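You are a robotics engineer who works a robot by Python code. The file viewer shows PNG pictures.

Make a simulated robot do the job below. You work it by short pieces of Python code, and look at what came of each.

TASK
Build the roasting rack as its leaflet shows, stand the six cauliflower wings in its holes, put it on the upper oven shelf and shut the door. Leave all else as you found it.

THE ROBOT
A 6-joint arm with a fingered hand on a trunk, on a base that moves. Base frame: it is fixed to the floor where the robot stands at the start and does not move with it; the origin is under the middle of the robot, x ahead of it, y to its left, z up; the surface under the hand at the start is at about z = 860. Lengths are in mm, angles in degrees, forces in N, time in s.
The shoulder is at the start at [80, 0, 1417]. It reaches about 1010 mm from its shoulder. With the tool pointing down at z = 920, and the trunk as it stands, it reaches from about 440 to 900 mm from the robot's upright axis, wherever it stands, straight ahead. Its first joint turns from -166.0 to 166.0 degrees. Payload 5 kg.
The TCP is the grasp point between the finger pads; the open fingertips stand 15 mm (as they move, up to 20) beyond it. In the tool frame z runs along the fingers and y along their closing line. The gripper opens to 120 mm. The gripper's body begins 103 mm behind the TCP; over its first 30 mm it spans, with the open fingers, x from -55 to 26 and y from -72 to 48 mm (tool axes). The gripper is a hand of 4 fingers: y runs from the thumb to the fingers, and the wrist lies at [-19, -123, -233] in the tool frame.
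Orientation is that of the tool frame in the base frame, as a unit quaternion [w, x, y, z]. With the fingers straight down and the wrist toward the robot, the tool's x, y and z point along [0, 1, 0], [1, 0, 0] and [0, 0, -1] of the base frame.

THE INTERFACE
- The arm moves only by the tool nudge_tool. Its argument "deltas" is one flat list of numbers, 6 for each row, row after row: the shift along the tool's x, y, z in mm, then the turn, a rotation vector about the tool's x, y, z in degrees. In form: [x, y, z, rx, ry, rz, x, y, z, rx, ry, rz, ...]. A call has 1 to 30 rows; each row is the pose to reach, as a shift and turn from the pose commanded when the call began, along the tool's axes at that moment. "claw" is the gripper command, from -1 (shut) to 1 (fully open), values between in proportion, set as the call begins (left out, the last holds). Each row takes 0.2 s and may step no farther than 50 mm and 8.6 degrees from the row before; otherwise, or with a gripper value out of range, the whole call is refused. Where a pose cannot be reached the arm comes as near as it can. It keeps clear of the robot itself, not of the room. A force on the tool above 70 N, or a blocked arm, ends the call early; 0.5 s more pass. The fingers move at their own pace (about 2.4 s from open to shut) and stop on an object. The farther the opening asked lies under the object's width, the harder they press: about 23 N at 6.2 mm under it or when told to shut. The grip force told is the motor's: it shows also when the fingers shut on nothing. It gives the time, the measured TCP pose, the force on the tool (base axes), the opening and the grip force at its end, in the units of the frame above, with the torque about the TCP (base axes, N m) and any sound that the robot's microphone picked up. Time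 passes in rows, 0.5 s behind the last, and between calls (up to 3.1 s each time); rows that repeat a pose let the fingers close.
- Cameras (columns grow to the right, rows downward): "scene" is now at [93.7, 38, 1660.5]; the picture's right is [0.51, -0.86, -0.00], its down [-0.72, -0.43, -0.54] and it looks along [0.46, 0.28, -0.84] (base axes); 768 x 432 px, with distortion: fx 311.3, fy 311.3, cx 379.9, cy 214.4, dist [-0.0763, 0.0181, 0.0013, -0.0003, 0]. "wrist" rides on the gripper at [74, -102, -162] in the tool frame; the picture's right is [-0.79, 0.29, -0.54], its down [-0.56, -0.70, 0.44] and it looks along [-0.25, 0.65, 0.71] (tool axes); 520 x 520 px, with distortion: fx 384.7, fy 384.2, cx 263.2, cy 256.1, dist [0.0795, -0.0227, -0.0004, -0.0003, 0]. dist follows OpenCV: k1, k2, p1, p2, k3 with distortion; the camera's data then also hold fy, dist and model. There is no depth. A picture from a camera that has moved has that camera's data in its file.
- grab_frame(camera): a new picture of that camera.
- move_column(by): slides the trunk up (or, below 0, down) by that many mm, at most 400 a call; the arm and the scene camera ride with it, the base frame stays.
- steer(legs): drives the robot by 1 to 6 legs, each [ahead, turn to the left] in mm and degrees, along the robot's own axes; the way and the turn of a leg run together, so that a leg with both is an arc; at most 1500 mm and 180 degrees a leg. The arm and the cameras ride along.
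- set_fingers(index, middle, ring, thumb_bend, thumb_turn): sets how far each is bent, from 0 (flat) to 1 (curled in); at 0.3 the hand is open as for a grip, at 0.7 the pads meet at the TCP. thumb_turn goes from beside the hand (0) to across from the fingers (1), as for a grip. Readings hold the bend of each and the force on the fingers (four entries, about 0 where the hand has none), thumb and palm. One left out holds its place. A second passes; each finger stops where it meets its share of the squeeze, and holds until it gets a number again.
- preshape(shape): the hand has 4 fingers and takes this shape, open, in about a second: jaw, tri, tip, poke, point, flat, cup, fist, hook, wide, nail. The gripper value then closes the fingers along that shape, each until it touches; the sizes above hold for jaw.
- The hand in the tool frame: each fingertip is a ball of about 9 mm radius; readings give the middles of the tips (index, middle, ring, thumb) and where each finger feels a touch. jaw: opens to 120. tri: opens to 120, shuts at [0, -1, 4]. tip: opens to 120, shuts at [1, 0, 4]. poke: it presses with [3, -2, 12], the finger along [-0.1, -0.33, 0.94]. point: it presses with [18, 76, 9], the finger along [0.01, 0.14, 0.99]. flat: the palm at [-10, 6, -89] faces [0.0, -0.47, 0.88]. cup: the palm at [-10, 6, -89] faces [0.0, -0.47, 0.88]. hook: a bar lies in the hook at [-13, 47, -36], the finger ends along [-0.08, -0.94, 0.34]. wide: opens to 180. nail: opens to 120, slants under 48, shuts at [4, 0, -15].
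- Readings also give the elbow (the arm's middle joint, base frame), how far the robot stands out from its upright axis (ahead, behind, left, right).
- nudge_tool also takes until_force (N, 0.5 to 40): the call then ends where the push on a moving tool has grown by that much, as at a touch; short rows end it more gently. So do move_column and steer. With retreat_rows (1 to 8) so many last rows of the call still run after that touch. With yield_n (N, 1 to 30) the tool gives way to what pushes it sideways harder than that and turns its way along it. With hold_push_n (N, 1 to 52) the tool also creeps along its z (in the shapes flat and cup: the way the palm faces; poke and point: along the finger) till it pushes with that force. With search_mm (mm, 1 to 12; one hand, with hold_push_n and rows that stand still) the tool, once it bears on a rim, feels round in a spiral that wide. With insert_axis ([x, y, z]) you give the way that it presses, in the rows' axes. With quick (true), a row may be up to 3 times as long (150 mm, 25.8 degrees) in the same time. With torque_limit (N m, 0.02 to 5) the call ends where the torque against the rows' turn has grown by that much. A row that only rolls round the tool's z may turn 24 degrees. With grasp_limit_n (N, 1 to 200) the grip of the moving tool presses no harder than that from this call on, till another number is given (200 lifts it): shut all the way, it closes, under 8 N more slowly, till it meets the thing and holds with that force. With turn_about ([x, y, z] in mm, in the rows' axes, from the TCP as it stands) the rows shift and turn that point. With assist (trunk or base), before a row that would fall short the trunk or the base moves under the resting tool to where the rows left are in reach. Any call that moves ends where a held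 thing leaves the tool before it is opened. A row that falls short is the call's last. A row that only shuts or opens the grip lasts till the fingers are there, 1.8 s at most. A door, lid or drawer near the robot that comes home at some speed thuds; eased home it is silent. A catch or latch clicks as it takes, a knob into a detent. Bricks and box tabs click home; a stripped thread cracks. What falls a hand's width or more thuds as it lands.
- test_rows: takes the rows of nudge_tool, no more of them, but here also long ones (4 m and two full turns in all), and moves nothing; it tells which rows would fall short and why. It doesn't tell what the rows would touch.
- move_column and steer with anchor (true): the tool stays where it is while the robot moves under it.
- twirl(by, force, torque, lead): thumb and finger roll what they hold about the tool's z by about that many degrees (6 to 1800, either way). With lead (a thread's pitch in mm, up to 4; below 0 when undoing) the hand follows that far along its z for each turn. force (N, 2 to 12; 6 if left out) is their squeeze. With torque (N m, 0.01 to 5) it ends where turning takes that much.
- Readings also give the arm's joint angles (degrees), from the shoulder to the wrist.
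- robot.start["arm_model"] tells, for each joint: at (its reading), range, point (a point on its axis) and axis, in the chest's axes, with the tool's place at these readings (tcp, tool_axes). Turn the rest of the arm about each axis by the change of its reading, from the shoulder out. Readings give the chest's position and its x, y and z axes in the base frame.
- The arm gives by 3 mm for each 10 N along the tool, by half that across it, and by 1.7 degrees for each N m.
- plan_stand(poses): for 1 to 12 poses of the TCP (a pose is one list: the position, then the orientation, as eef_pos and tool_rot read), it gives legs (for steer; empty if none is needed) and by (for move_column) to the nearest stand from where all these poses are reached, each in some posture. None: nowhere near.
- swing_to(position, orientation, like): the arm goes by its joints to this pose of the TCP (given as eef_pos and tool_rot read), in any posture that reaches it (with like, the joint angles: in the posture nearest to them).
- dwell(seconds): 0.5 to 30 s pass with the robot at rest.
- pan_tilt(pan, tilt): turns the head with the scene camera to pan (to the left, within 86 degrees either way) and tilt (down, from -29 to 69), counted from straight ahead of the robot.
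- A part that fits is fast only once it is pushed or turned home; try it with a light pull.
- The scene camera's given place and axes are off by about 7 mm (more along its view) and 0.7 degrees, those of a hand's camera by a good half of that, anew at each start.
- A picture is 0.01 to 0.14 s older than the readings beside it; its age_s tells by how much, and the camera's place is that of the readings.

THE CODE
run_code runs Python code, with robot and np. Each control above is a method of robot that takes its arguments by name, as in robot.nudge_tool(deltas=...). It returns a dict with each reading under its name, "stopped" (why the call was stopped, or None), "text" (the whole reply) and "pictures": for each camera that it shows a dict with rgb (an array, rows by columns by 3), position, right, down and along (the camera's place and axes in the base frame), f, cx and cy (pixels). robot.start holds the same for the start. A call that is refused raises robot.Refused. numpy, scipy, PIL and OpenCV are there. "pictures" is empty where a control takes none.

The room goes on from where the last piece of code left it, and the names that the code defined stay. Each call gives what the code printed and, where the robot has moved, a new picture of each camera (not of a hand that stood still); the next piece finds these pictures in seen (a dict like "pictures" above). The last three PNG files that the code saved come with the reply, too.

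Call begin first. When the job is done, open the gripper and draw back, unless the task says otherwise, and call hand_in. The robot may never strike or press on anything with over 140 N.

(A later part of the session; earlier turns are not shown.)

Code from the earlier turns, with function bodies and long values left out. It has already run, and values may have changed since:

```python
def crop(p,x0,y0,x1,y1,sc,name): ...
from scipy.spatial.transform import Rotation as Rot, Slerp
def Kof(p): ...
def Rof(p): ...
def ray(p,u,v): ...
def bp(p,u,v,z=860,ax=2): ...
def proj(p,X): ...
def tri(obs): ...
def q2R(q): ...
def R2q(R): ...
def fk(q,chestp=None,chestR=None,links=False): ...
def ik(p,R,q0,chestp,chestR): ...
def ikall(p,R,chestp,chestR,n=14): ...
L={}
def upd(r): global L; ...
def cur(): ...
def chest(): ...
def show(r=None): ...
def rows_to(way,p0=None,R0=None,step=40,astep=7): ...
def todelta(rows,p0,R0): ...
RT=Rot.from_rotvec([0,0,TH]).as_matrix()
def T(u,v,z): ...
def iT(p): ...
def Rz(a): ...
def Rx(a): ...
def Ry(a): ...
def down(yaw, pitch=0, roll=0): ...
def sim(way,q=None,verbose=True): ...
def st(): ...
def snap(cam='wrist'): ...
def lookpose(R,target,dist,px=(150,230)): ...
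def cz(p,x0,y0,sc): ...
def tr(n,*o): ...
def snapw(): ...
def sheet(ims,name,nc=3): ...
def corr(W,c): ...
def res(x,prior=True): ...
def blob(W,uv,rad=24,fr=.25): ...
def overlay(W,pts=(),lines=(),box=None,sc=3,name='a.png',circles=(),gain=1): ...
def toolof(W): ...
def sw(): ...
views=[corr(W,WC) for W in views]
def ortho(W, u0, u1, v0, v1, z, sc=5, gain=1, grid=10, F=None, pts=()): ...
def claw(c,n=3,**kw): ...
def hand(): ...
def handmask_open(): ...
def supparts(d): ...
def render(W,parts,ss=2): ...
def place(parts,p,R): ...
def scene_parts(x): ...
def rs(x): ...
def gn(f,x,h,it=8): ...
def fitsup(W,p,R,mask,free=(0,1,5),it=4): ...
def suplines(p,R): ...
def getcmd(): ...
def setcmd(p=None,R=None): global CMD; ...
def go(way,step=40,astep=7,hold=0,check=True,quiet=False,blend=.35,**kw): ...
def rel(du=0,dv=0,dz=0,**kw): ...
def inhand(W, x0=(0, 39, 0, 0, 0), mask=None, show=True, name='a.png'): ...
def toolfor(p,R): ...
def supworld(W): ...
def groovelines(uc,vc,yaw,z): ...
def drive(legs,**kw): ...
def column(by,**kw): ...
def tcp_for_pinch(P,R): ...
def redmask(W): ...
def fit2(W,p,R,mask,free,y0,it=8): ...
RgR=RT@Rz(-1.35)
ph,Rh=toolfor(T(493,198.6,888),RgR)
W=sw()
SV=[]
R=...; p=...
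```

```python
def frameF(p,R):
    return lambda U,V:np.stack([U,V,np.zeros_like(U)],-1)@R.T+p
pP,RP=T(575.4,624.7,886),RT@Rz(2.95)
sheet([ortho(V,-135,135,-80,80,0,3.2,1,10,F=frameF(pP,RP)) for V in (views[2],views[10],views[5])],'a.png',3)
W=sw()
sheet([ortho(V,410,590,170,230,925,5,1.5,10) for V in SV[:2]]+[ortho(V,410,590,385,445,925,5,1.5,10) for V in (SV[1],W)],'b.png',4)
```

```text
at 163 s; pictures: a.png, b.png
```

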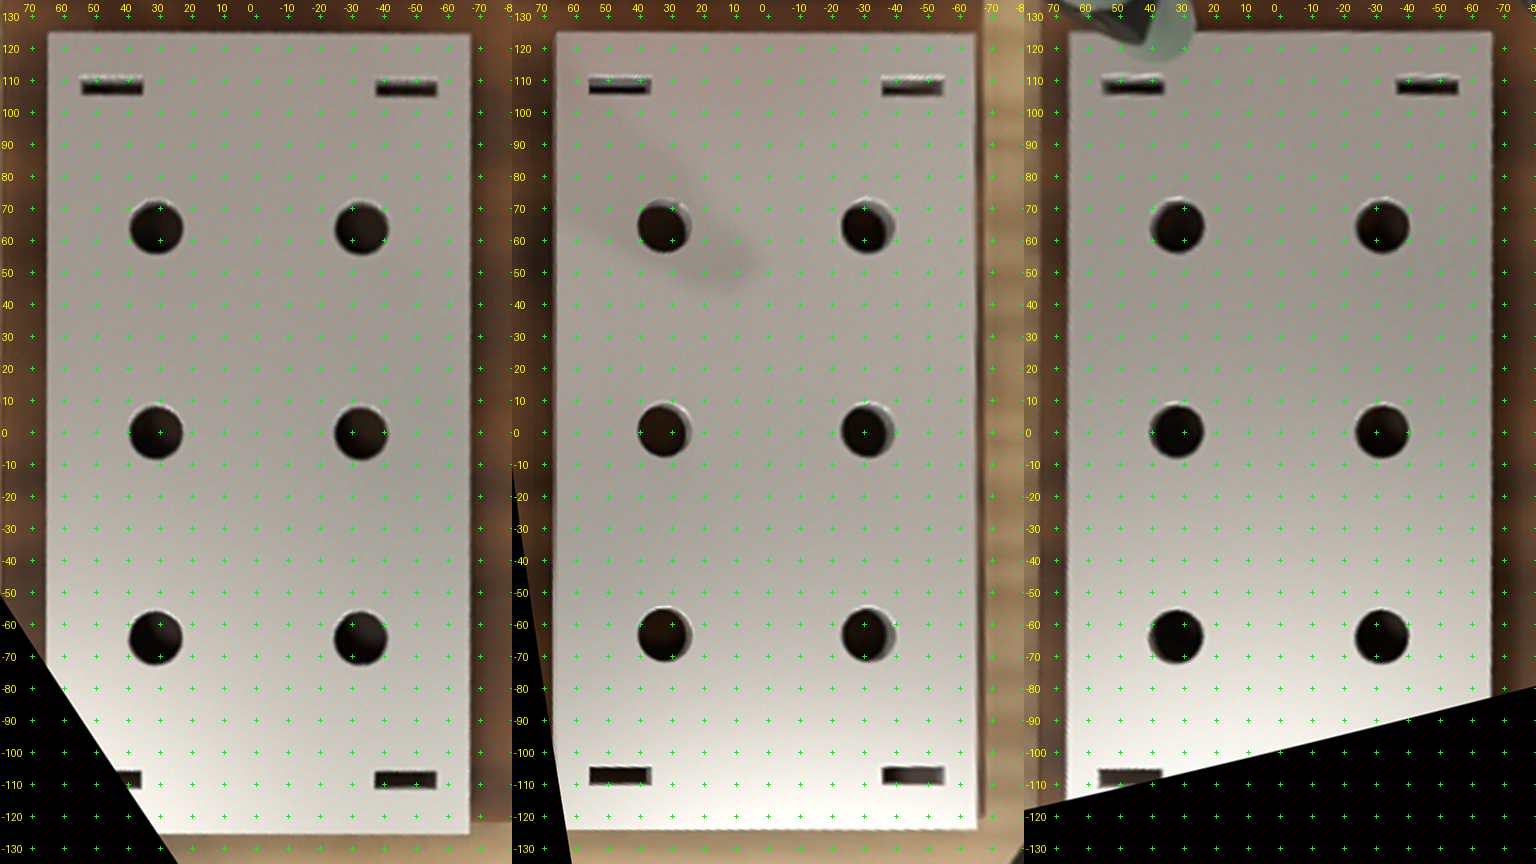

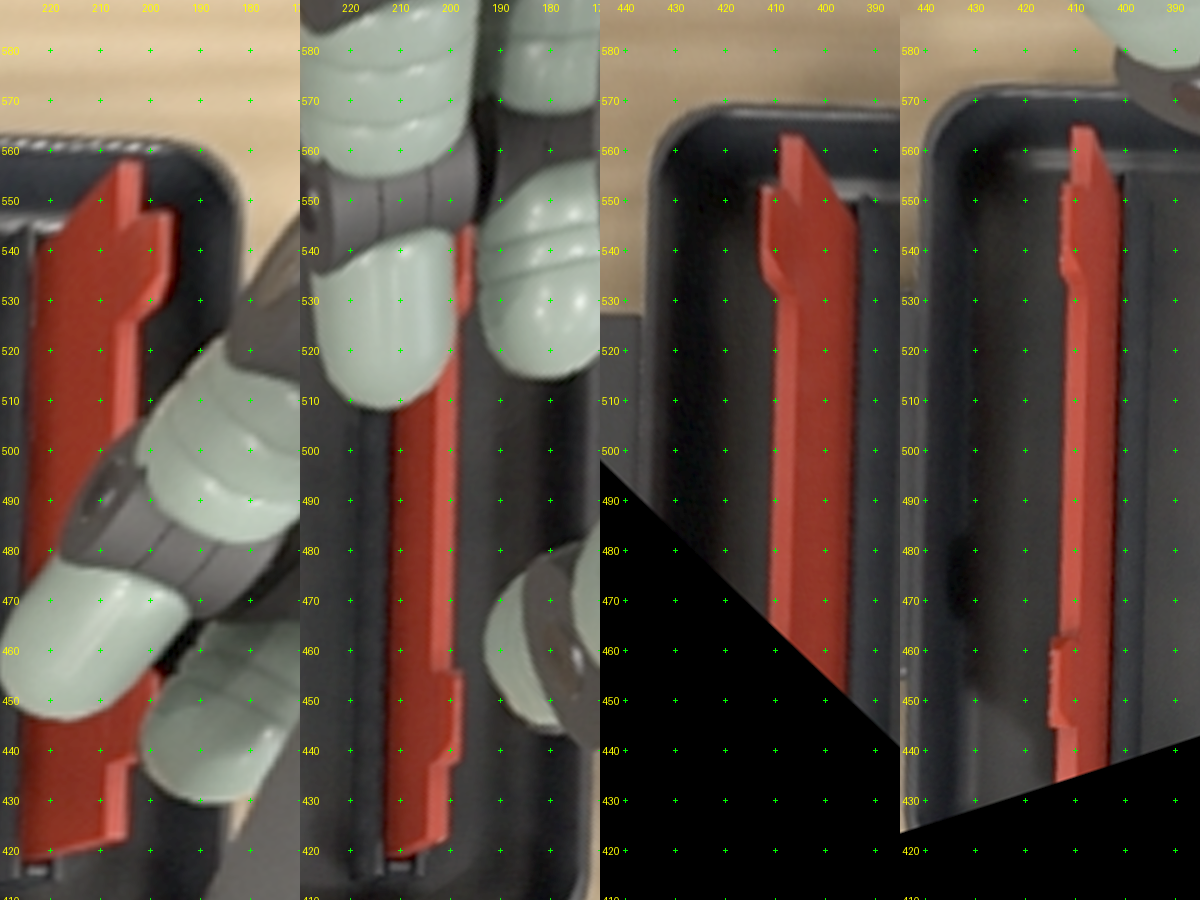

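```python
Rg=down(92.95)
pg=pP-[0,0,2.2]+Rg@np.array([5,.5,0])
go([(pg+[0,0,120],Rg),(pg+[0,0,40],Rg)],claw=.72,hold=1)
def platelines(p,R):
    out=[[p+R@np.array([x,y,0]) for x,y in [(-125,-66),(125,-66),(125,66),(-125,66),(-125,-66)]]]
    for sx in(-108,108):
        for sy in(-46,46): out.append([p+R@np.array([sx+x,sy+y,0]) for x,y in [(-2.75,-9.75),(2.75,-9.75),(2.75,9.75),(-2.75,9.75),(-2.75,-9.75)]])
    for hx in(-64,0,64):
        for hy in(-32,32): out.append([p+R@np.array([hx+8.5*np.cos(a),hy+8.5*np.sin(a),0]) for a in np.linspace(0,2*np.pi,13)])
    return out
go([(pg,Rg)],step=6,until_force=4);hand()
W=sw();overlay(W,lines=platelines(pP,RP),sc=2);print(iT(W['tp']))
```

```text
t 165.0 uvz [568.3 625.4 922.8] y [-0.051, 0.999, -0.004] z [-0.002, -0.004, -1.0] F [-0.1  0.2 -0.5] T [-0.02, -0.03, 0.01] gap 154.3 grip 0.1 q [-13.0, 24.0, 0.0, 72.0, 36.0, -89.0, -78.0] stop None 
t 167.1 uvz [572.5 625.6 882.8] y [-0.051, 0.999, -0.004] z [-0.002, -0.004, -1.0] F [-0.3 -0.6  0. ] T [-0.01, 0.01, -0.03] gap 154.3 grip 0.1 q [-13.0, 25.0, 0.0, 64.0, 36.0, -83.0, -82.0] stop None 
gap 154.3 grip 0.1 bend [0.22, 0.22, 0.21, 0.0, 1.0] ff [0.0, 0.0, 0.1, 0.0, 0.1, 0.0] tips [[8.4, 86.1, -7.1], [-13.6, 87.1, -7.0], [-35.1, 87.2, -11.1], [-1.6, -86.8, -8.3]] {}
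[571.6 624.3 884.3]
at 167 s; pictures: scene, wrist, a.png
```

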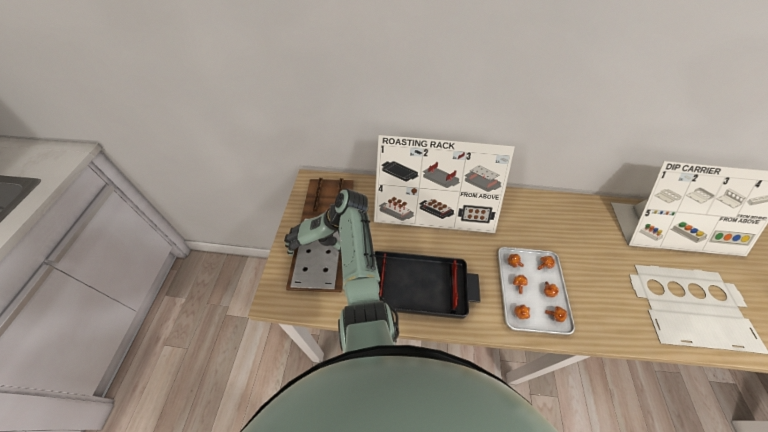

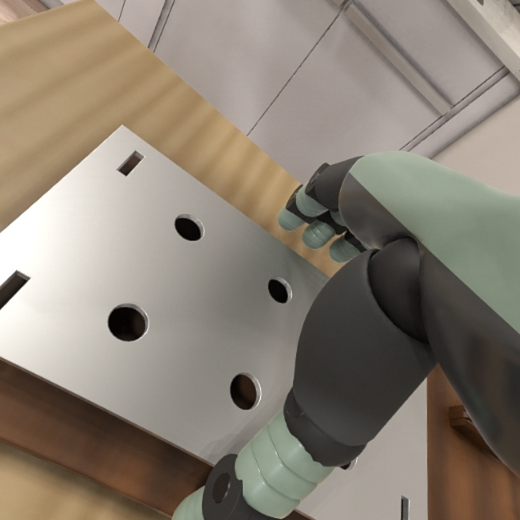

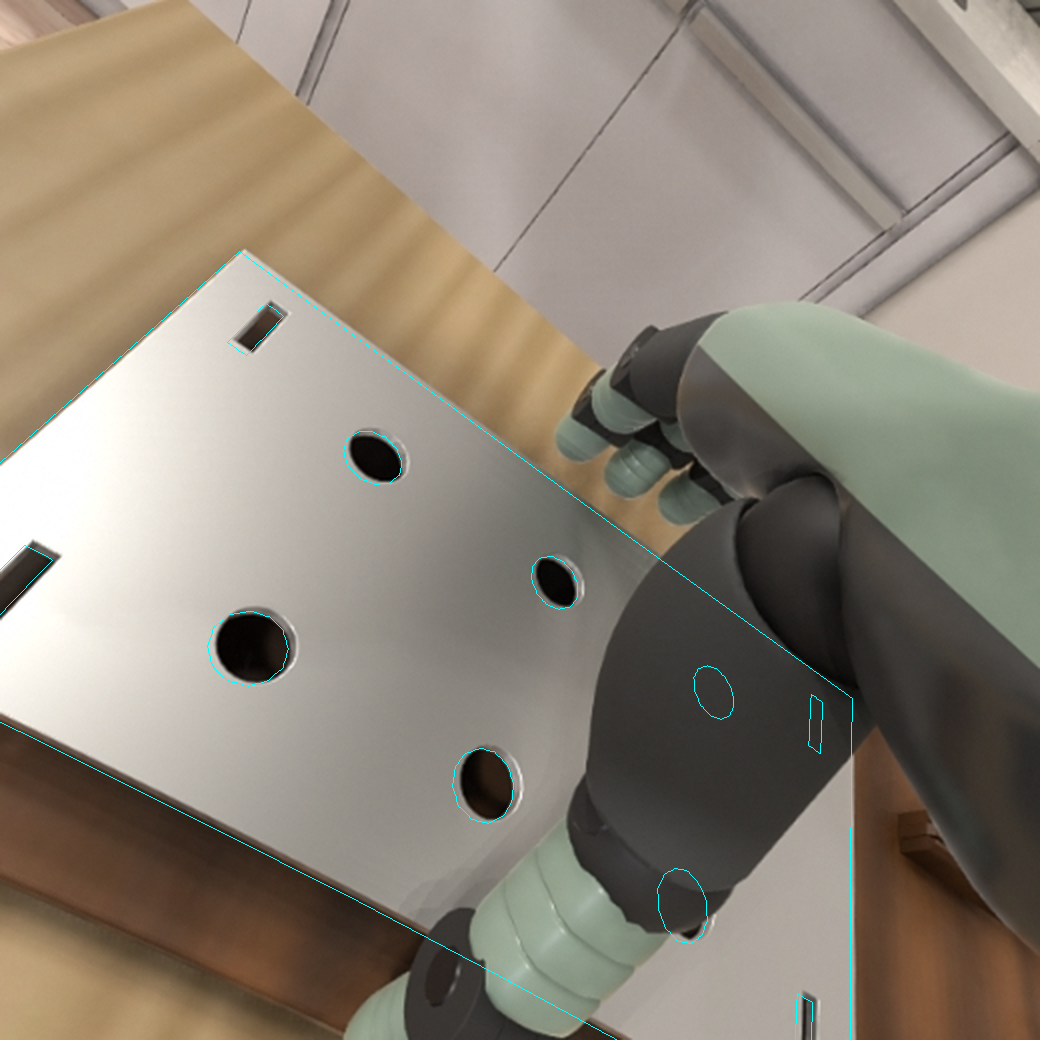

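```python
claw(.52,3);hand()
claw(.3,5,grasp_limit_n=16);hand();st()
W=sw()
```

```text
gap 135.0 grip 0.1 bend [0.27, 0.26, 0.25, 0.1, 0.98] ff [0.0, 0.0, 0.1, 0.1, 0.1, 0.0] tips [[7.9, 77.0, -1.0], [-14.1, 78.3, 0.2], [-35.0, 79.7, -4.6], [0.0, -78.1, -1.9]] {}
gap 125.0 grip 16.2 bend [0.27, 0.29, 0.29, 0.37, 0.97] ff [14.0, 4.0, 1.7, 0.0, 18.8, 0.0] tips [[7.9, 73.1, 2.3], [-14.6, 71.0, 3.1], [-35.2, 72.7, -0.8], [0.1, -75.0, 0.1]] {'touch': [[7.3, 65.2, -3.9], [-13.8, 65.6, 0.9], [-34.9, 64.7, -1.7], [-0.5, -67.0, -2.7]]}
t 170.2 uvz [571.2 624.3 884.3] y [-0.051, 0.999, 0.002] z [-0.002, 0.002, -1.0] F [-0.4  0.1  2. ] T [0.02, 0.06, 0.05] gap 125.0 grip 16.2 q [-13.0, 25.0, 0.0, 64.0, 37.0, -83.0, -82.0] stop None {'touch': [[7.3, 65.2, -3.9], [-13.8, 65.6, 0.9], [-34.9, 64.7, -1.7], [-0.5, -67.0, -2.7]]}
at 170 s; pictures: scene, wrist
```

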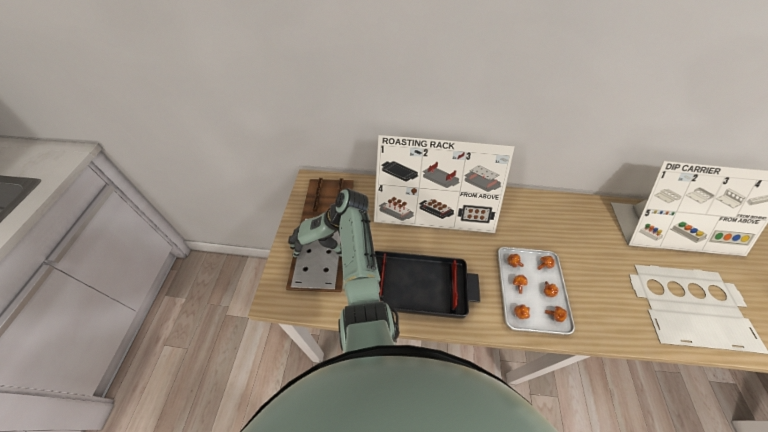

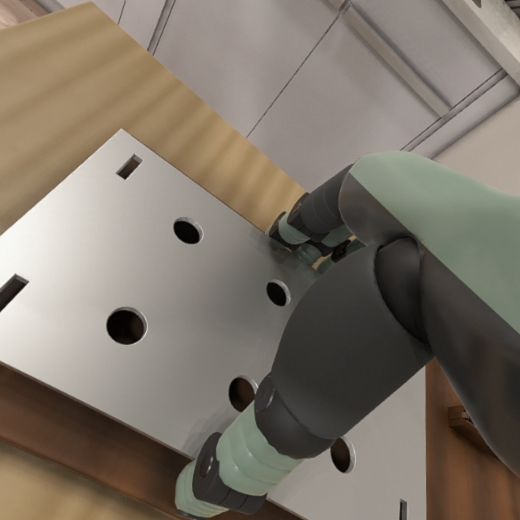

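```python
rel(0,0,20,step=3,hold=3);hand()
def fitplate(W,p,R,ids=None,show=True):
    H=np.array([[hx,hy,-1.5] for hx in(-64,0,64) for hy in(-32,32)]+[[sx,sy,-1.5] for sx in(-108,108) for sy in(-46,46)])
    return H
W=sw();PW=W
overlay(W,lines=platelines(pP+[0,0,20],RP),sc=2);
```

```text
t 172.3 uvz [570.2 625.4 903.5] y [-0.051, 0.999, 0.0] z [0.0, 0.0, -1.0] F [-0.2  0.5 -0.5] T [-0.0, -0.02, 0.03] gap 118.5 grip 0.0 q [-13.0, 24.0, 0.0, 68.0, 36.0, -86.0, -80.0] stop stopped in row 9: the held thing left the tool; the commanded pose is now the measured one {'stopped in row 9': 'the held thing left the tool; the commanded pose is now the measured one'}
gap 118.5 grip 0.0 bend [0.31, 0.31, 0.31, 0.31, 0.98] ff [0.0, 0.0, 0.0, 0.0, 0.0, 0.1] tips [[7.9, 66.6, 4.7], [-13.3, 66.7, 4.9], [-35.8, 68.3, 0.0], [-0.1, -68.5, 3.9]] {}
at 172 s; pictures: scene, wrist, a.png
```

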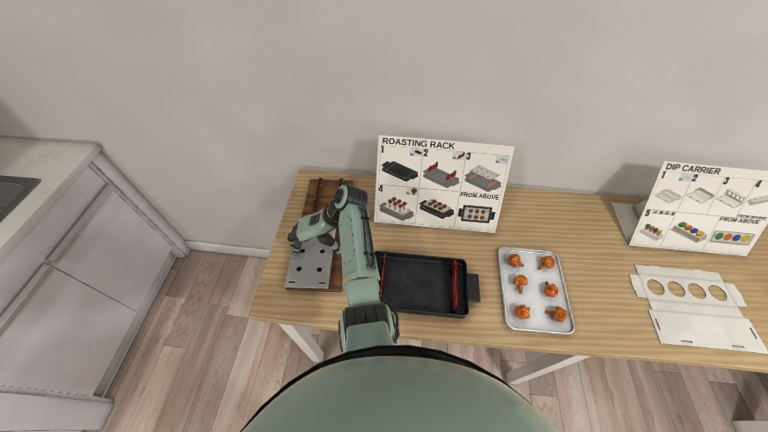

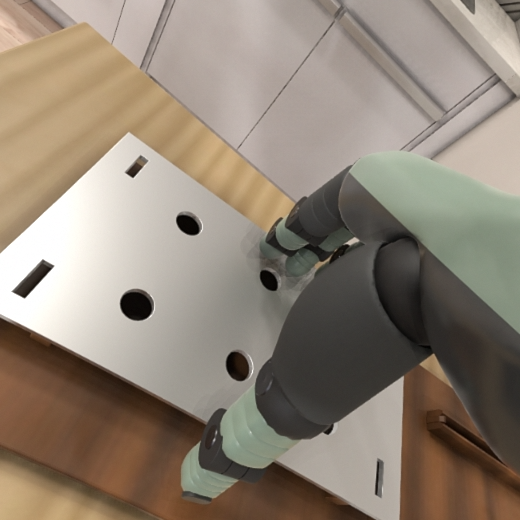

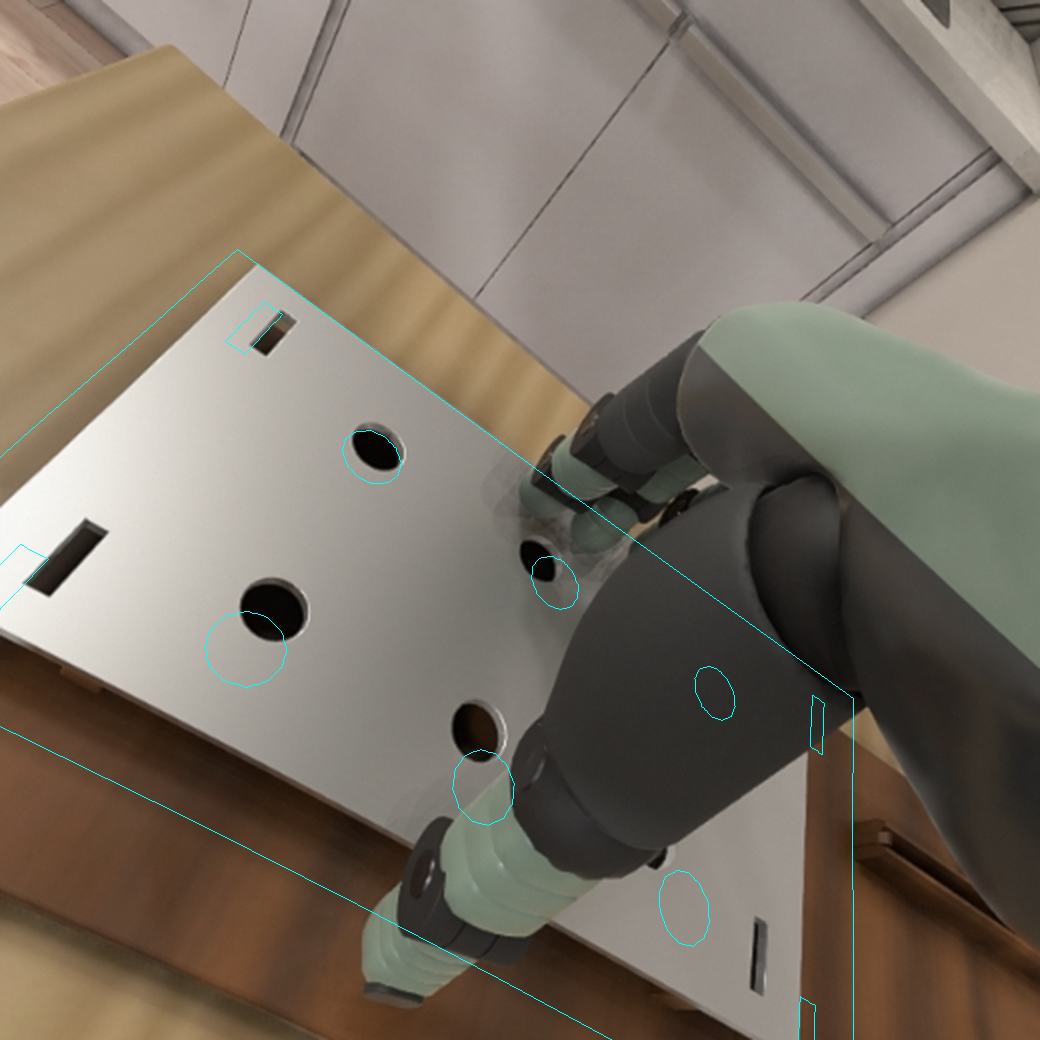

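```python
setcmd()
rel(0,0,50,claw=.42,quiet=True);claw(.42,3);hand()
W=sw()
Wt=dict(W);Wt['position']=W['tR'].T@(W['position']-W['tp']);Rr=W['tR'].T@Rof(W);Wt['right'],Wt['down'],Wt['along']=Rr.T
def Fx(x0): return lambda U,V:np.stack([np.full_like(U,x0),-V,-U],-1)
sheet([ortho(Wt,-30,130,-110,110,0,3.5,1.7,10,F=Fx(x0)) for x0 in (9,16)],'a.png',2)
sheet([ortho(W,430,720,540,740,886,3.5,1.2,10)],'b.png',1)
```

```text
gap 126.9 grip 0.2 bend [0.29, 0.28, 0.28, 0.37, 0.97] ff [0.1, 0.0, 0.0, 0.0, 0.0, 0.0] tips [[7.4, 70.2, 3.1], [-13.4, 72.9, 2.8], [-36.2, 74.4, -1.0], [0.4, -73.6, -0.1]] {}
at 174 s; pictures: scene, wrist, a.png, b.png
```

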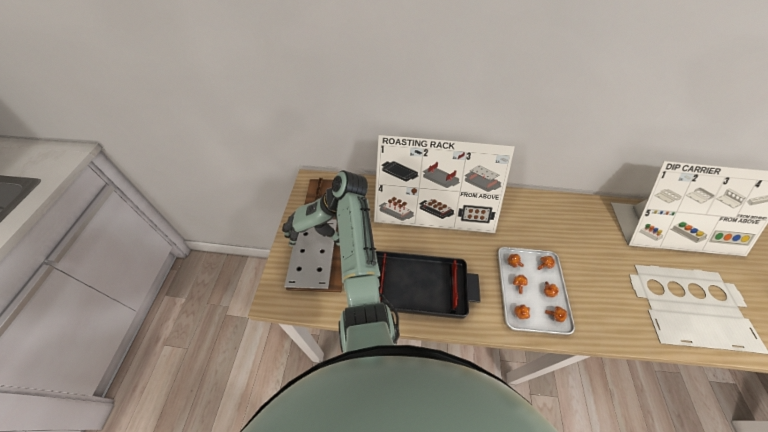

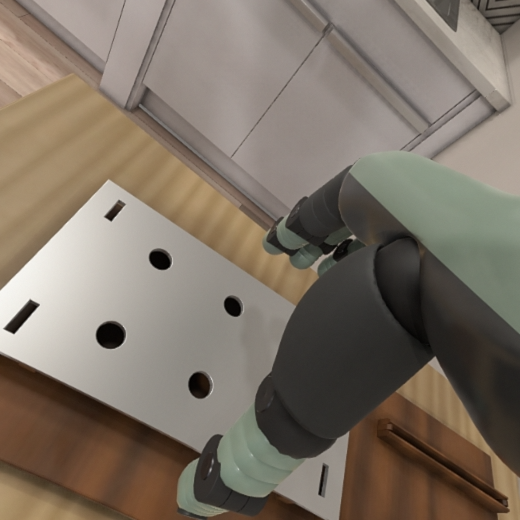

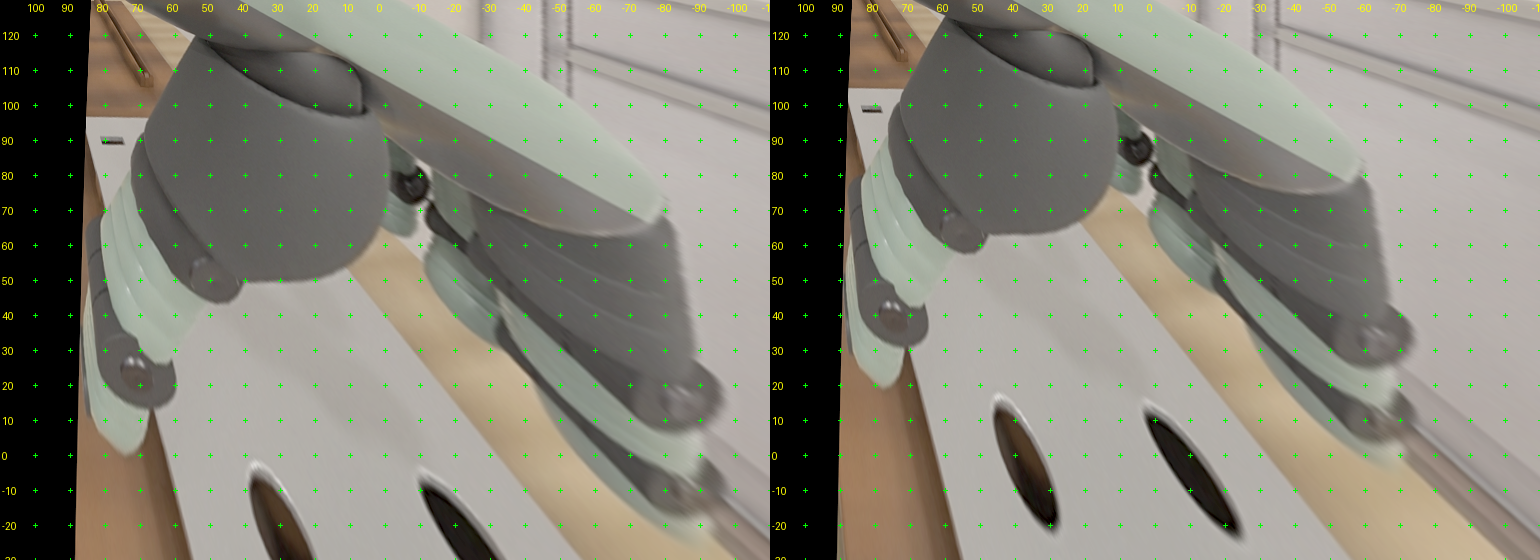

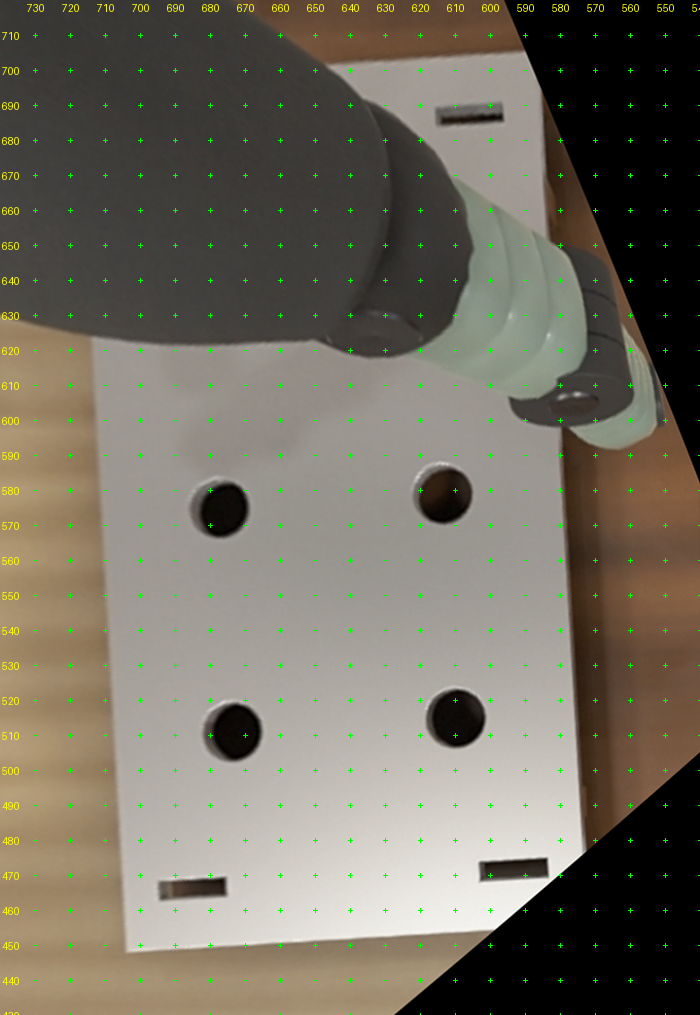

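```python
sheet([ortho(V,430,720,520,740,869.5,2.4,1.5,10) for V in (views[9],views[2],corr(PW,np.zeros(6)))],'a.png',3)
```

```text
at 174 s; pictures: a.png
```

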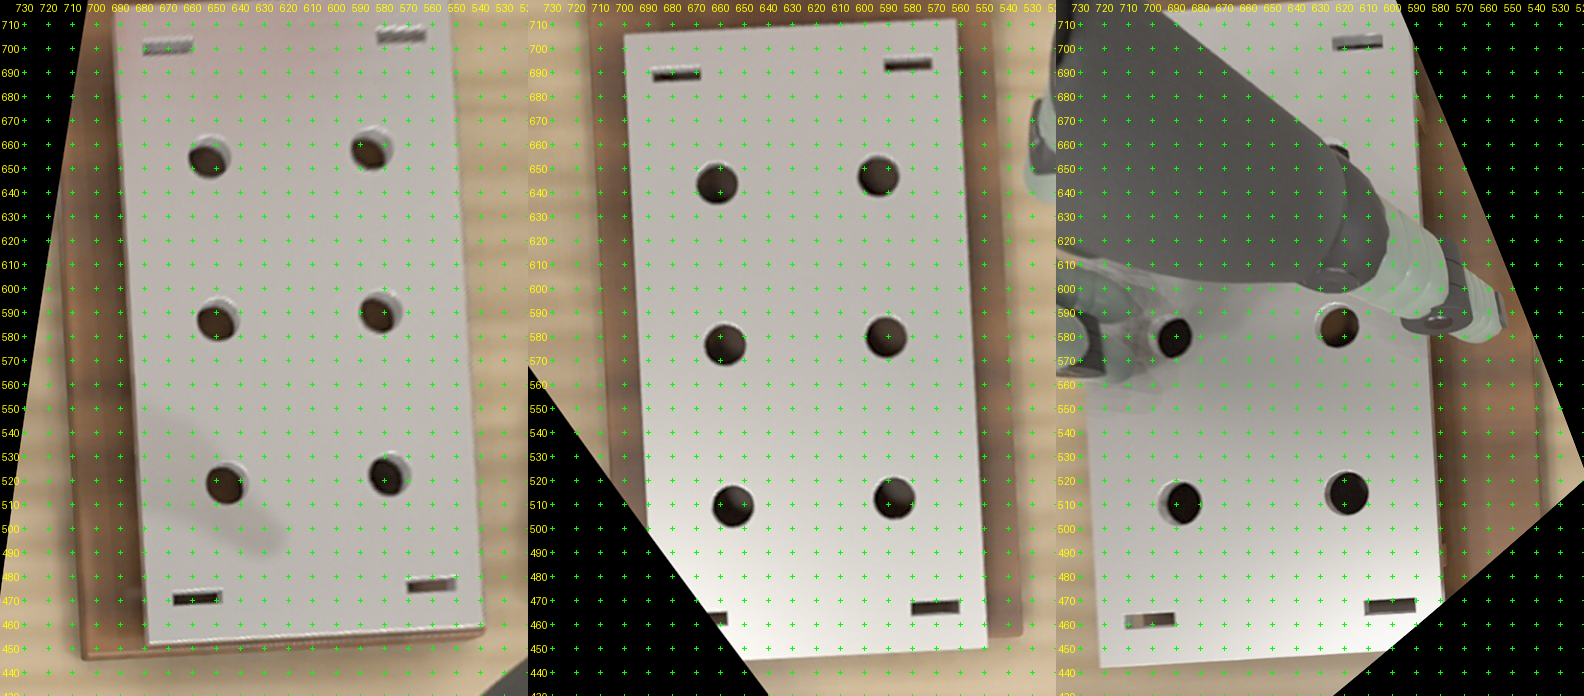

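```python
pP,RP=T(577.3,645.7,886),RT@Rz(3.5)
Rg=down(93.5,-2)
pg=pP*[1,1,0]+[0,0,878]+Rg@np.array([5,1.5,0])
go([(pg+[0,0,45],Rg)],claw=.72,hold=2,quiet=True)
go([(pg,Rg)],step=6,until_force=4);hand()
claw(.54,3);hand();st()
claw(.3,6,grasp_limit_n=8);hand();st()
for k in range(2):
    upd(robot.dwell(seconds=2));hand()
st()
```

```text
t 177.0 uvz [572.3 646.7 877.6] y [-0.061, 0.998, -0.034] z [-0.001, -0.034, -0.999] F [-0.4  1.5  0.5] T [-0.01, 0.01, 0.01] gap 153.7 grip 0.1 q [-16.0, 26.0, 0.0, 61.0, 35.0, -81.0, -81.0] stop None 
gap 153.7 grip 0.1 bend [0.22, 0.22, 0.21, 0.0, 1.0] ff [0.1, 0.0, 0.1, 0.1, 0.1, 0.0] tips [[8.3, 86.0, -7.8], [-15.5, 86.2, -6.1], [-35.4, 86.6, -11.5], [0.8, -85.9, -7.9]] {}
gap 138.8 grip 0.1 bend [0.26, 0.26, 0.25, 0.05, 0.99] ff [0.0, 0.1, 0.1, 0.1, 0.2, 0.0] tips [[7.6, 78.7, -0.8], [-13.6, 77.9, -1.5], [-35.9, 79.1, -6.4], [-0.4, -79.3, -3.5]] {}
t 178.5 uvz [572.  646.4 877.6] y [-0.061, 0.998, -0.034] z [-0.001, -0.034, -0.999] F [ 0.1 -0.1  0.1] T [-0.0, -0.01, 0.0] gap 138.8 grip 0.1 q [-16.0, 26.0, 0.0, 61.0, 35.0, -81.0, -81.0] stop None 
gap 123.4 grip 7.7 bend [0.27, 0.3, 0.31, 0.35, 0.97] ff [8.3, 1.0, 2.4, 0.1, 12.5, 0.1] tips [[8.1, 74.2, 2.4], [-14.3, 69.8, 4.0], [-35.9, 68.5, -0.1], [0.4, -78.2, -0.9]] {'touch': [[8.9, 62.2, -9.1], [-13.5, 63.0, 7.7], [-35.7, 62.0, -6.3], [0.0, -69.8, -5.0]]}
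t 180.1 uvz [573.1 647.  881.2] y [-0.063, 0.997, -0.034] z [0.001, -0.034, -0.999] F [-0.2 -0.2  4. ] T [0.01, 0.04, 0.09] gap 123.4 grip 7.7 q [-16.0, 26.0, 0.0, 61.0, 35.0, -81.0, -81.0] stop None {'touch': [[8.9, 62.2, -9.1], [-13.5, 63.0, 7.7], [-35.7, 62.0, -6.3], [0.0, -69.8, -5.0]]}
gap 123.7 grip 7.2 bend [0.27, 0.3, 0.31, 0.35, 0.97] ff [8.2, 1.0, 2.6, 0.0, 13.0, 0.0] tips [[8.1, 74.2, 2.4], [-14.3, 69.8, 4.0], [-35.9, 68.5, -0.1], [0.3, -78.9, -0.2]] {'touch': [[8.9, 63.0, -10.6], [-14.0, 62.7, 8.2], [-36.2, 63.3, -6.1], [0.1, -70.0, -5.9]]}
gap 123.7 grip 7.2 bend [0.27, 0.3, 0.31, 0.35, 0.97] ff [8.2, 1.0, 2.7, 0.0, 12.9, 0.0] tips [[8.1, 74.2, 2.4], [-14.3, 69.8, 4.0], [-35.9, 68.5, -0.1], [0.3, -78.9, -0.2]] {'touch': [[8.8, 61.6, -9.1], [-13.9, 62.7, 8.0], [-36.0, 62.4, -6.0], [0.4, -69.2, -6.6]]}
t 184.1 uvz [573.1 647.1 881.2] y [-0.061, 0.998, -0.028] z [-0.001, -0.028, -1.0] F [-0.4 -1.5  5.2] T [0.04, 0.06, 0.03] gap 123.7 grip 7.2 q [-16.0, 26.0, 0.0, 61.0, 35.0, -81.0, -81.0] stop None {'touch': [[8.8, 61.6, -9.1], [-13.9, 62.7, 8.0], [-36.0, 62.4, -6.0], [0.4, -69.2, -6.6]]}
at 184 s; pictures: scene, wrist
```

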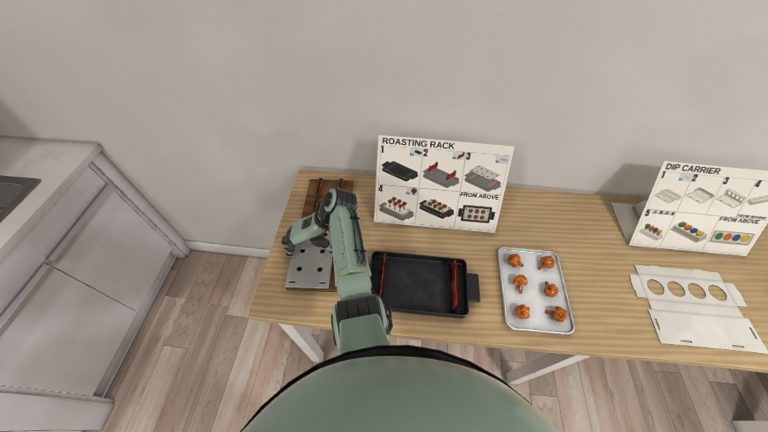

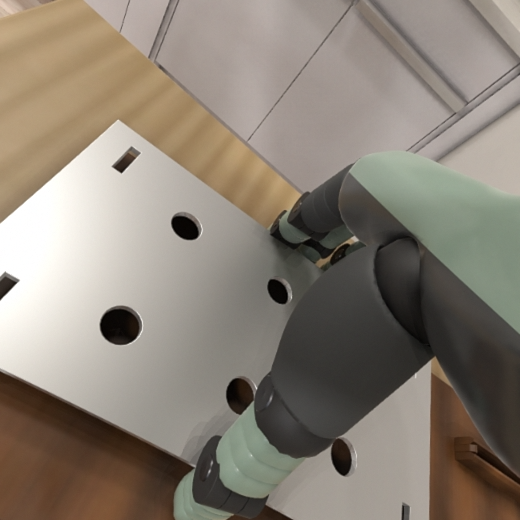

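```python
rel(0,0,11,step=2,hold=1);hand()
for k in range(3):
    upd(robot.dwell(seconds=2));hand()
    if L['stopped']: break
st()
```

```text
t 185.6 uvz [573.5 646.7 888.7] y [-0.059, 0.998, -0.038] z [-0.003, -0.038, -0.999] F [ 0.2  1.3 -0.2] T [-0.19, 0.06, 0.02] gap 120.5 grip 8.1 q [-16.0, 26.0, 0.0, 63.0, 34.0, -82.0, -80.0] stop None {'touch': [[8.9, 61.7, -7.4], None, [-35.9, 61.6, -3.4], [-1.3, -68.7, 2.5]]}
gap 120.5 grip 8.1 bend [0.27, 0.31, 0.31, 0.34, 0.97] ff [6.7, 0.0, 3.7, 0.0, 8.9, 0.0] tips [[7.8, 73.1, 1.8], [-14.0, 68.0, 4.4], [-35.9, 68.5, -0.1], [-1.0, -76.6, 0.9]] {'touch': [[8.9, 61.7, -7.4], None, [-35.9, 61.6, -3.4], [-1.3, -68.7, 2.5]]}
gap 120.6 grip 8.3 bend [0.27, 0.31, 0.32, 0.34, 0.97] ff [7.6, 0.0, 3.1, 0.1, 9.2, 0.1] tips [[7.0, 71.7, 1.8], [-14.0, 68.0, 4.4], [-35.6, 67.0, -0.2], [-0.1, -77.1, -0.3]] {'touch': [[7.9, 61.1, -7.3], None, [-36.1, 61.6, -2.8], [0.0, -69.6, 3.8]]}
gap 120.6 grip 8.2 bend [0.28, 0.31, 0.31, 0.34, 0.97] ff [5.1, 0.0, 3.5, 0.1, 8.4, 0.1] tips [[7.9, 72.5, 0.9], [-14.0, 68.0, 4.4], [-35.6, 67.9, 0.0], [-1.4, -75.9, -1.0]] {'touch': [[9.0, 61.3, -7.5], None, [-36.0, 60.9, -3.2], [-0.8, -70.3, 5.2]]}
gap 120.6 grip 8.7 bend [0.28, 0.31, 0.31, 0.34, 0.97] ff [4.7, 0.0, 3.3, 0.1, 8.3, 0.0] tips [[7.9, 72.5, 0.9], [-14.0, 68.0, 4.4], [-35.6, 67.9, 0.0], [-1.4, -75.9, -1.0]] {'touch': [[8.9, 61.0, -7.3], None, [-36.2, 60.9, -3.0], [-2.0, -69.6, 4.8]]}
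t 191.6 uvz [572.  646.6 889.5] y [-0.061, 0.997, -0.044] z [0.001, -0.044, -0.999] F [1.1 0.4 2.3] T [-0.43, 0.04, -0.03] gap 120.6 grip 8.7 q [-16.0, 26.0, 0.0, 63.0, 34.0, -83.0, -79.0] stop None {'touch': [[8.9, 61.0, -7.3], None, [-36.2, 60.9, -3.0], [-2.0, -69.6, 4.8]]}
at 192 s; pictures: scene, wrist
```

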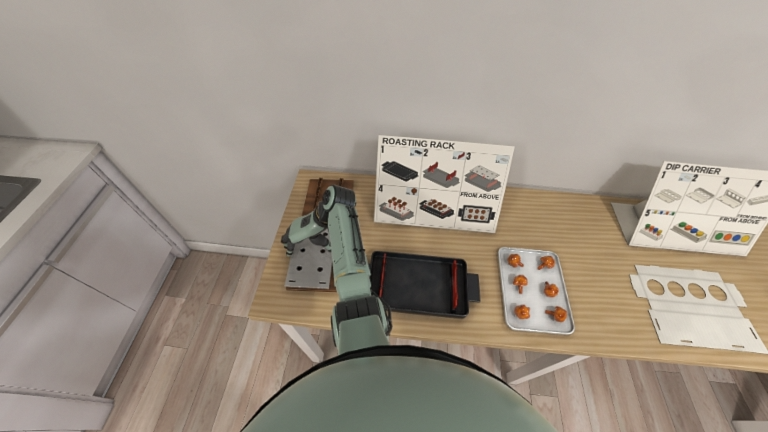

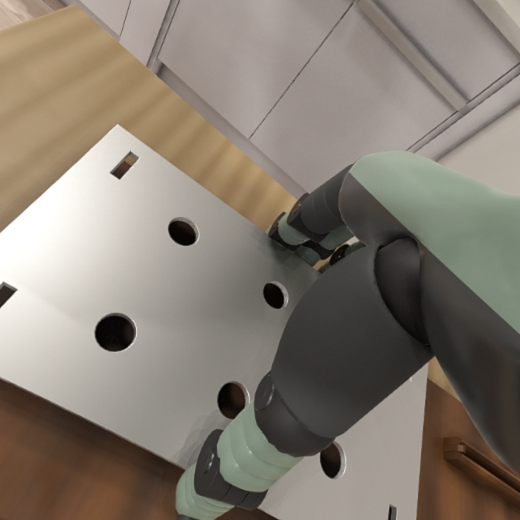

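```python
W=sw();crop(W,160,180,400,520,3,'b.png')
rel(0,0,-7,step=2,quiet=True)
claw(.72,4);hand()
rel(0,0,70,quiet=True)
W=sw();PW2=W
cp,cR=chest()
for nm,p,R in [('a',T(520,560,1250),down(90,0,-35)),('b',T(520,560,1250),down(90,0,35)),('c',T(600,500,1250),down(90,30,0)),('d',T(600,500,1250),down(90,45,-20)),('e',T(500,500,1300),down(90,60,0)),('f',T(560,500,1250),down(0,60,60)),('g',T(560,500,1250),down(0,60,-60))]:
    print(nm,iT(R[:,0]).round(2).tolist(),[q.round().tolist() for q in ikall(p,R,cp,cR)])
```

```text
gap 155.3 grip 0.1 bend [0.22, 0.22, 0.21, 0.0, 1.0] ff [0.1, 0.0, 0.0, 0.0, 0.1, 0.0] tips [[8.6, 85.7, -8.5], [-15.7, 86.2, -6.4], [-35.6, 87.7, -10.7], [0.0, -88.3, -7.9]] {}
a [-0.82, 0.0, -0.57] [[-9.0, 21.0, 0.0, 138.0, -145.0, 114.0, 115.0], [-9.0, 21.0, 0.0, 138.0, 35.0, -114.0, -65.0]]
b [-0.82, 0.0, 0.57] []
c [-1.0, 0.0, 0.0] [[11.0, 36.0, 0.0, 92.0, 77.0, -112.0, -56.0], [11.0, 36.0, 0.0, 92.0, -103.0, 112.0, 124.0]]
d [-0.94, 0.24, -0.24] [[15.0, 22.0, 0.0, 104.0, 85.0, -93.0, -68.0], [15.0, 22.0, 0.0, 104.0, -95.0, 93.0, 112.0]]
e [-1.0, 0.0, 0.0] [[18.0, 20.0, 0.0, 105.0, -74.0, 100.0, 127.0], [18.0, 20.0, 0.0, 105.0, 106.0, -100.0, -52.0]]
f [-0.75, 0.5, 0.43] [[15.0, -2.0, 0.0, 113.0, 100.0, -58.0, -50.0], [15.0, -2.0, 0.0, 113.0, -80.0, 58.0, 130.0]]
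g [0.75, 0.5, -0.43] [[-45.0, 10.0, 0.0, 101.0, 72.0, 85.0, -138.0], [-45.0, 10.0, 0.0, 101.0, -108.0, -85.0, 42.0]]
at 196 s; pictures: scene, wrist, b.png
```

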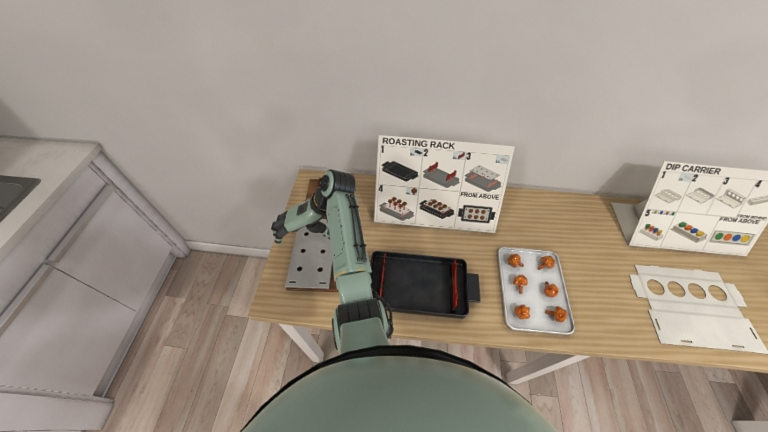

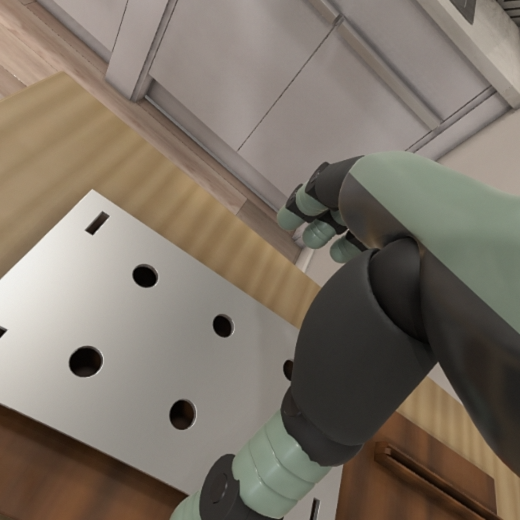

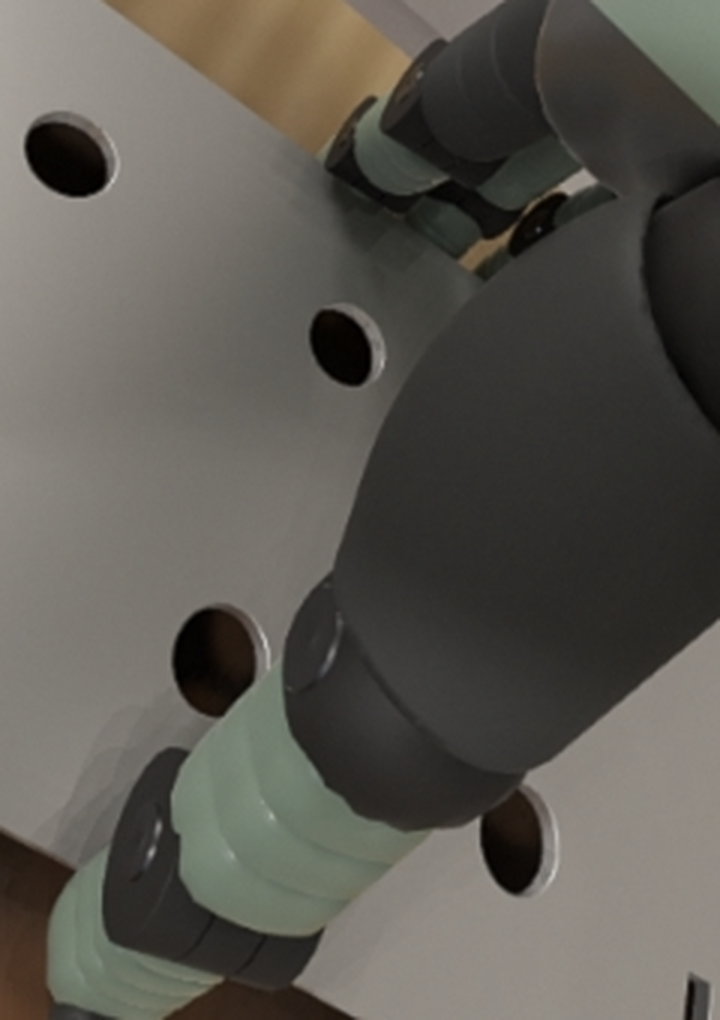

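```python
def Rfrom(x=None,y=None,z=None):
    n=lambda a:np.array(a,float)/np.linalg.norm(a)
    if z is None: x=n(x);y=n(np.array(y)-x*np.dot(x,y));z=np.cross(x,y)
    elif x is None: z=n(z);y=n(np.array(y)-z*np.dot(z,y));x=np.cross(y,z)
    else: z=n(z);x=n(np.array(x)-z*np.dot(z,x));y=np.cross(z,x)
    return RT@np.array([x,y,z]).T
Rv=Rfrom(x=(-.74,0,.67),z=(.4,1,.44))
Rv=Rfrom(x=(-.74,0,.67),y=(.6,.3,.66))
print(iT(Rv.T).round(2).tolist())
pv=T(520,560,1380)
print([q.round().tolist() for q in ikall(pv,Rv,cp,cR)])
way=[(T(540,620,1100),down(60,30,10)),(pv,Rv)]
sim(way)
```

```text
[[-0.74, -0.0, 0.67], [0.64, 0.32, 0.7], [-0.21, 0.95, -0.24]]
[[11.0, 18.0, 0.0, 113.0, 99.0, -80.0, -7.0]]
sim err 0.0 qend [ 10.6  18.1   0.  112.8  99.  -79.6  -6.5] min elbow/wrist z [1119.  1198.8] n 15
at 196 s; pictures: none, as the robot has not moved
```

```python
go(way);upd(robot.pan_tilt(pan=18,tilt=40))
def side(name=None):
    S=snap('scene');p,R=cur()
    # shift so that picture lies in the tool's y-z plane at x=8
    F=lambda U,V:np.stack([np.full_like(U,6),-V,-U],-1)@R.T+p
    return ortho(S,-35,135,-120,120,0,3,1.5,10,F=F,pts=[(-t[2],-t[1]) for t in L['fingertips']])
ims=[]
claw(.45,4);hand();ims.append(side())
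upd(robot.set_fingers(thumb_bend=.3));hand();ims.append(side())
upd(robot.set_fingers(thumb_bend=.2,index=.3,middle=.3,ring=.3));hand();ims.append(side())
upd(robot.preshape(shape='hook'));hand()
upd(robot.set_fingers(thumb_bend=.2,thumb_turn=1));hand();ims.append(side())
sheet(ims,'a.png',2)
```

```text
t 199.9 uvz [ 518.4  559.7 1380.3] y [0.633, 0.322, 0.704] z [-0.218, 0.947, -0.237] F [-0.6  0.5 -0.7] T [0.02, 0.04, 0.02] gap 155.3 grip 0.0 q [11.0, 18.0, 0.0, 113.0, 99.0, -80.0, -6.0] stop None 
gap 131.3 grip 0.1 bend [0.29, 0.28, 0.27, 0.37, 0.97] ff [0.0, 0.0, 0.0, 0.0, 0.0, 0.0] tips [[8.5, 74.3, 0.8], [-13.7, 73.9, 1.0], [-35.8, 75.3, -2.5], [0.1, -75.1, 0.0]] {}
gap 123.5 grip 0.1 bend [0.29, 0.28, 0.27, 0.35, 0.97] ff [0.1, 0.1, 0.1, 0.1, 0.1, 0.1] tips [[8.5, 74.3, 0.8], [-14.2, 73.7, 2.2], [-35.8, 75.3, -2.5], [0.2, -63.7, 2.7]] {}
gap 129.3 grip 0.1 bend [0.32, 0.3, 0.3, 0.34, 0.97] ff [0.0, 0.0, 0.0, 0.0, 0.1, 0.0] tips [[6.5, 68.0, 4.0], [-13.8, 69.1, 5.7], [-35.9, 69.4, 0.1], [-0.9, -75.9, 0.0]] {}
gap 40.1 grip 0.0 bend [0.55, 0.48, 0.54, 0.34, 0.17] ff [0.1, 0.0, 0.1, 0.0, 0.0, 0.1] tips [[11.1, 42.7, -17.9], [-12.4, 49.2, -9.7], [-37.5, 42.3, -17.1], [59.3, 58.3, -49.4]] {}
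gap 64.2 grip 0.0 bend [0.59, 0.52, 0.57, 0.34, 0.19] ff [0.0, 0.0, 0.1, 0.0, 0.0, 0.0] tips [[11.3, 40.0, -18.8], [-13.0, 44.7, -12.2], [-37.2, 37.9, -18.2], [86.2, 26.1, -40.2]] {}
at 208 s; pictures: scene, wrist, a.png
```

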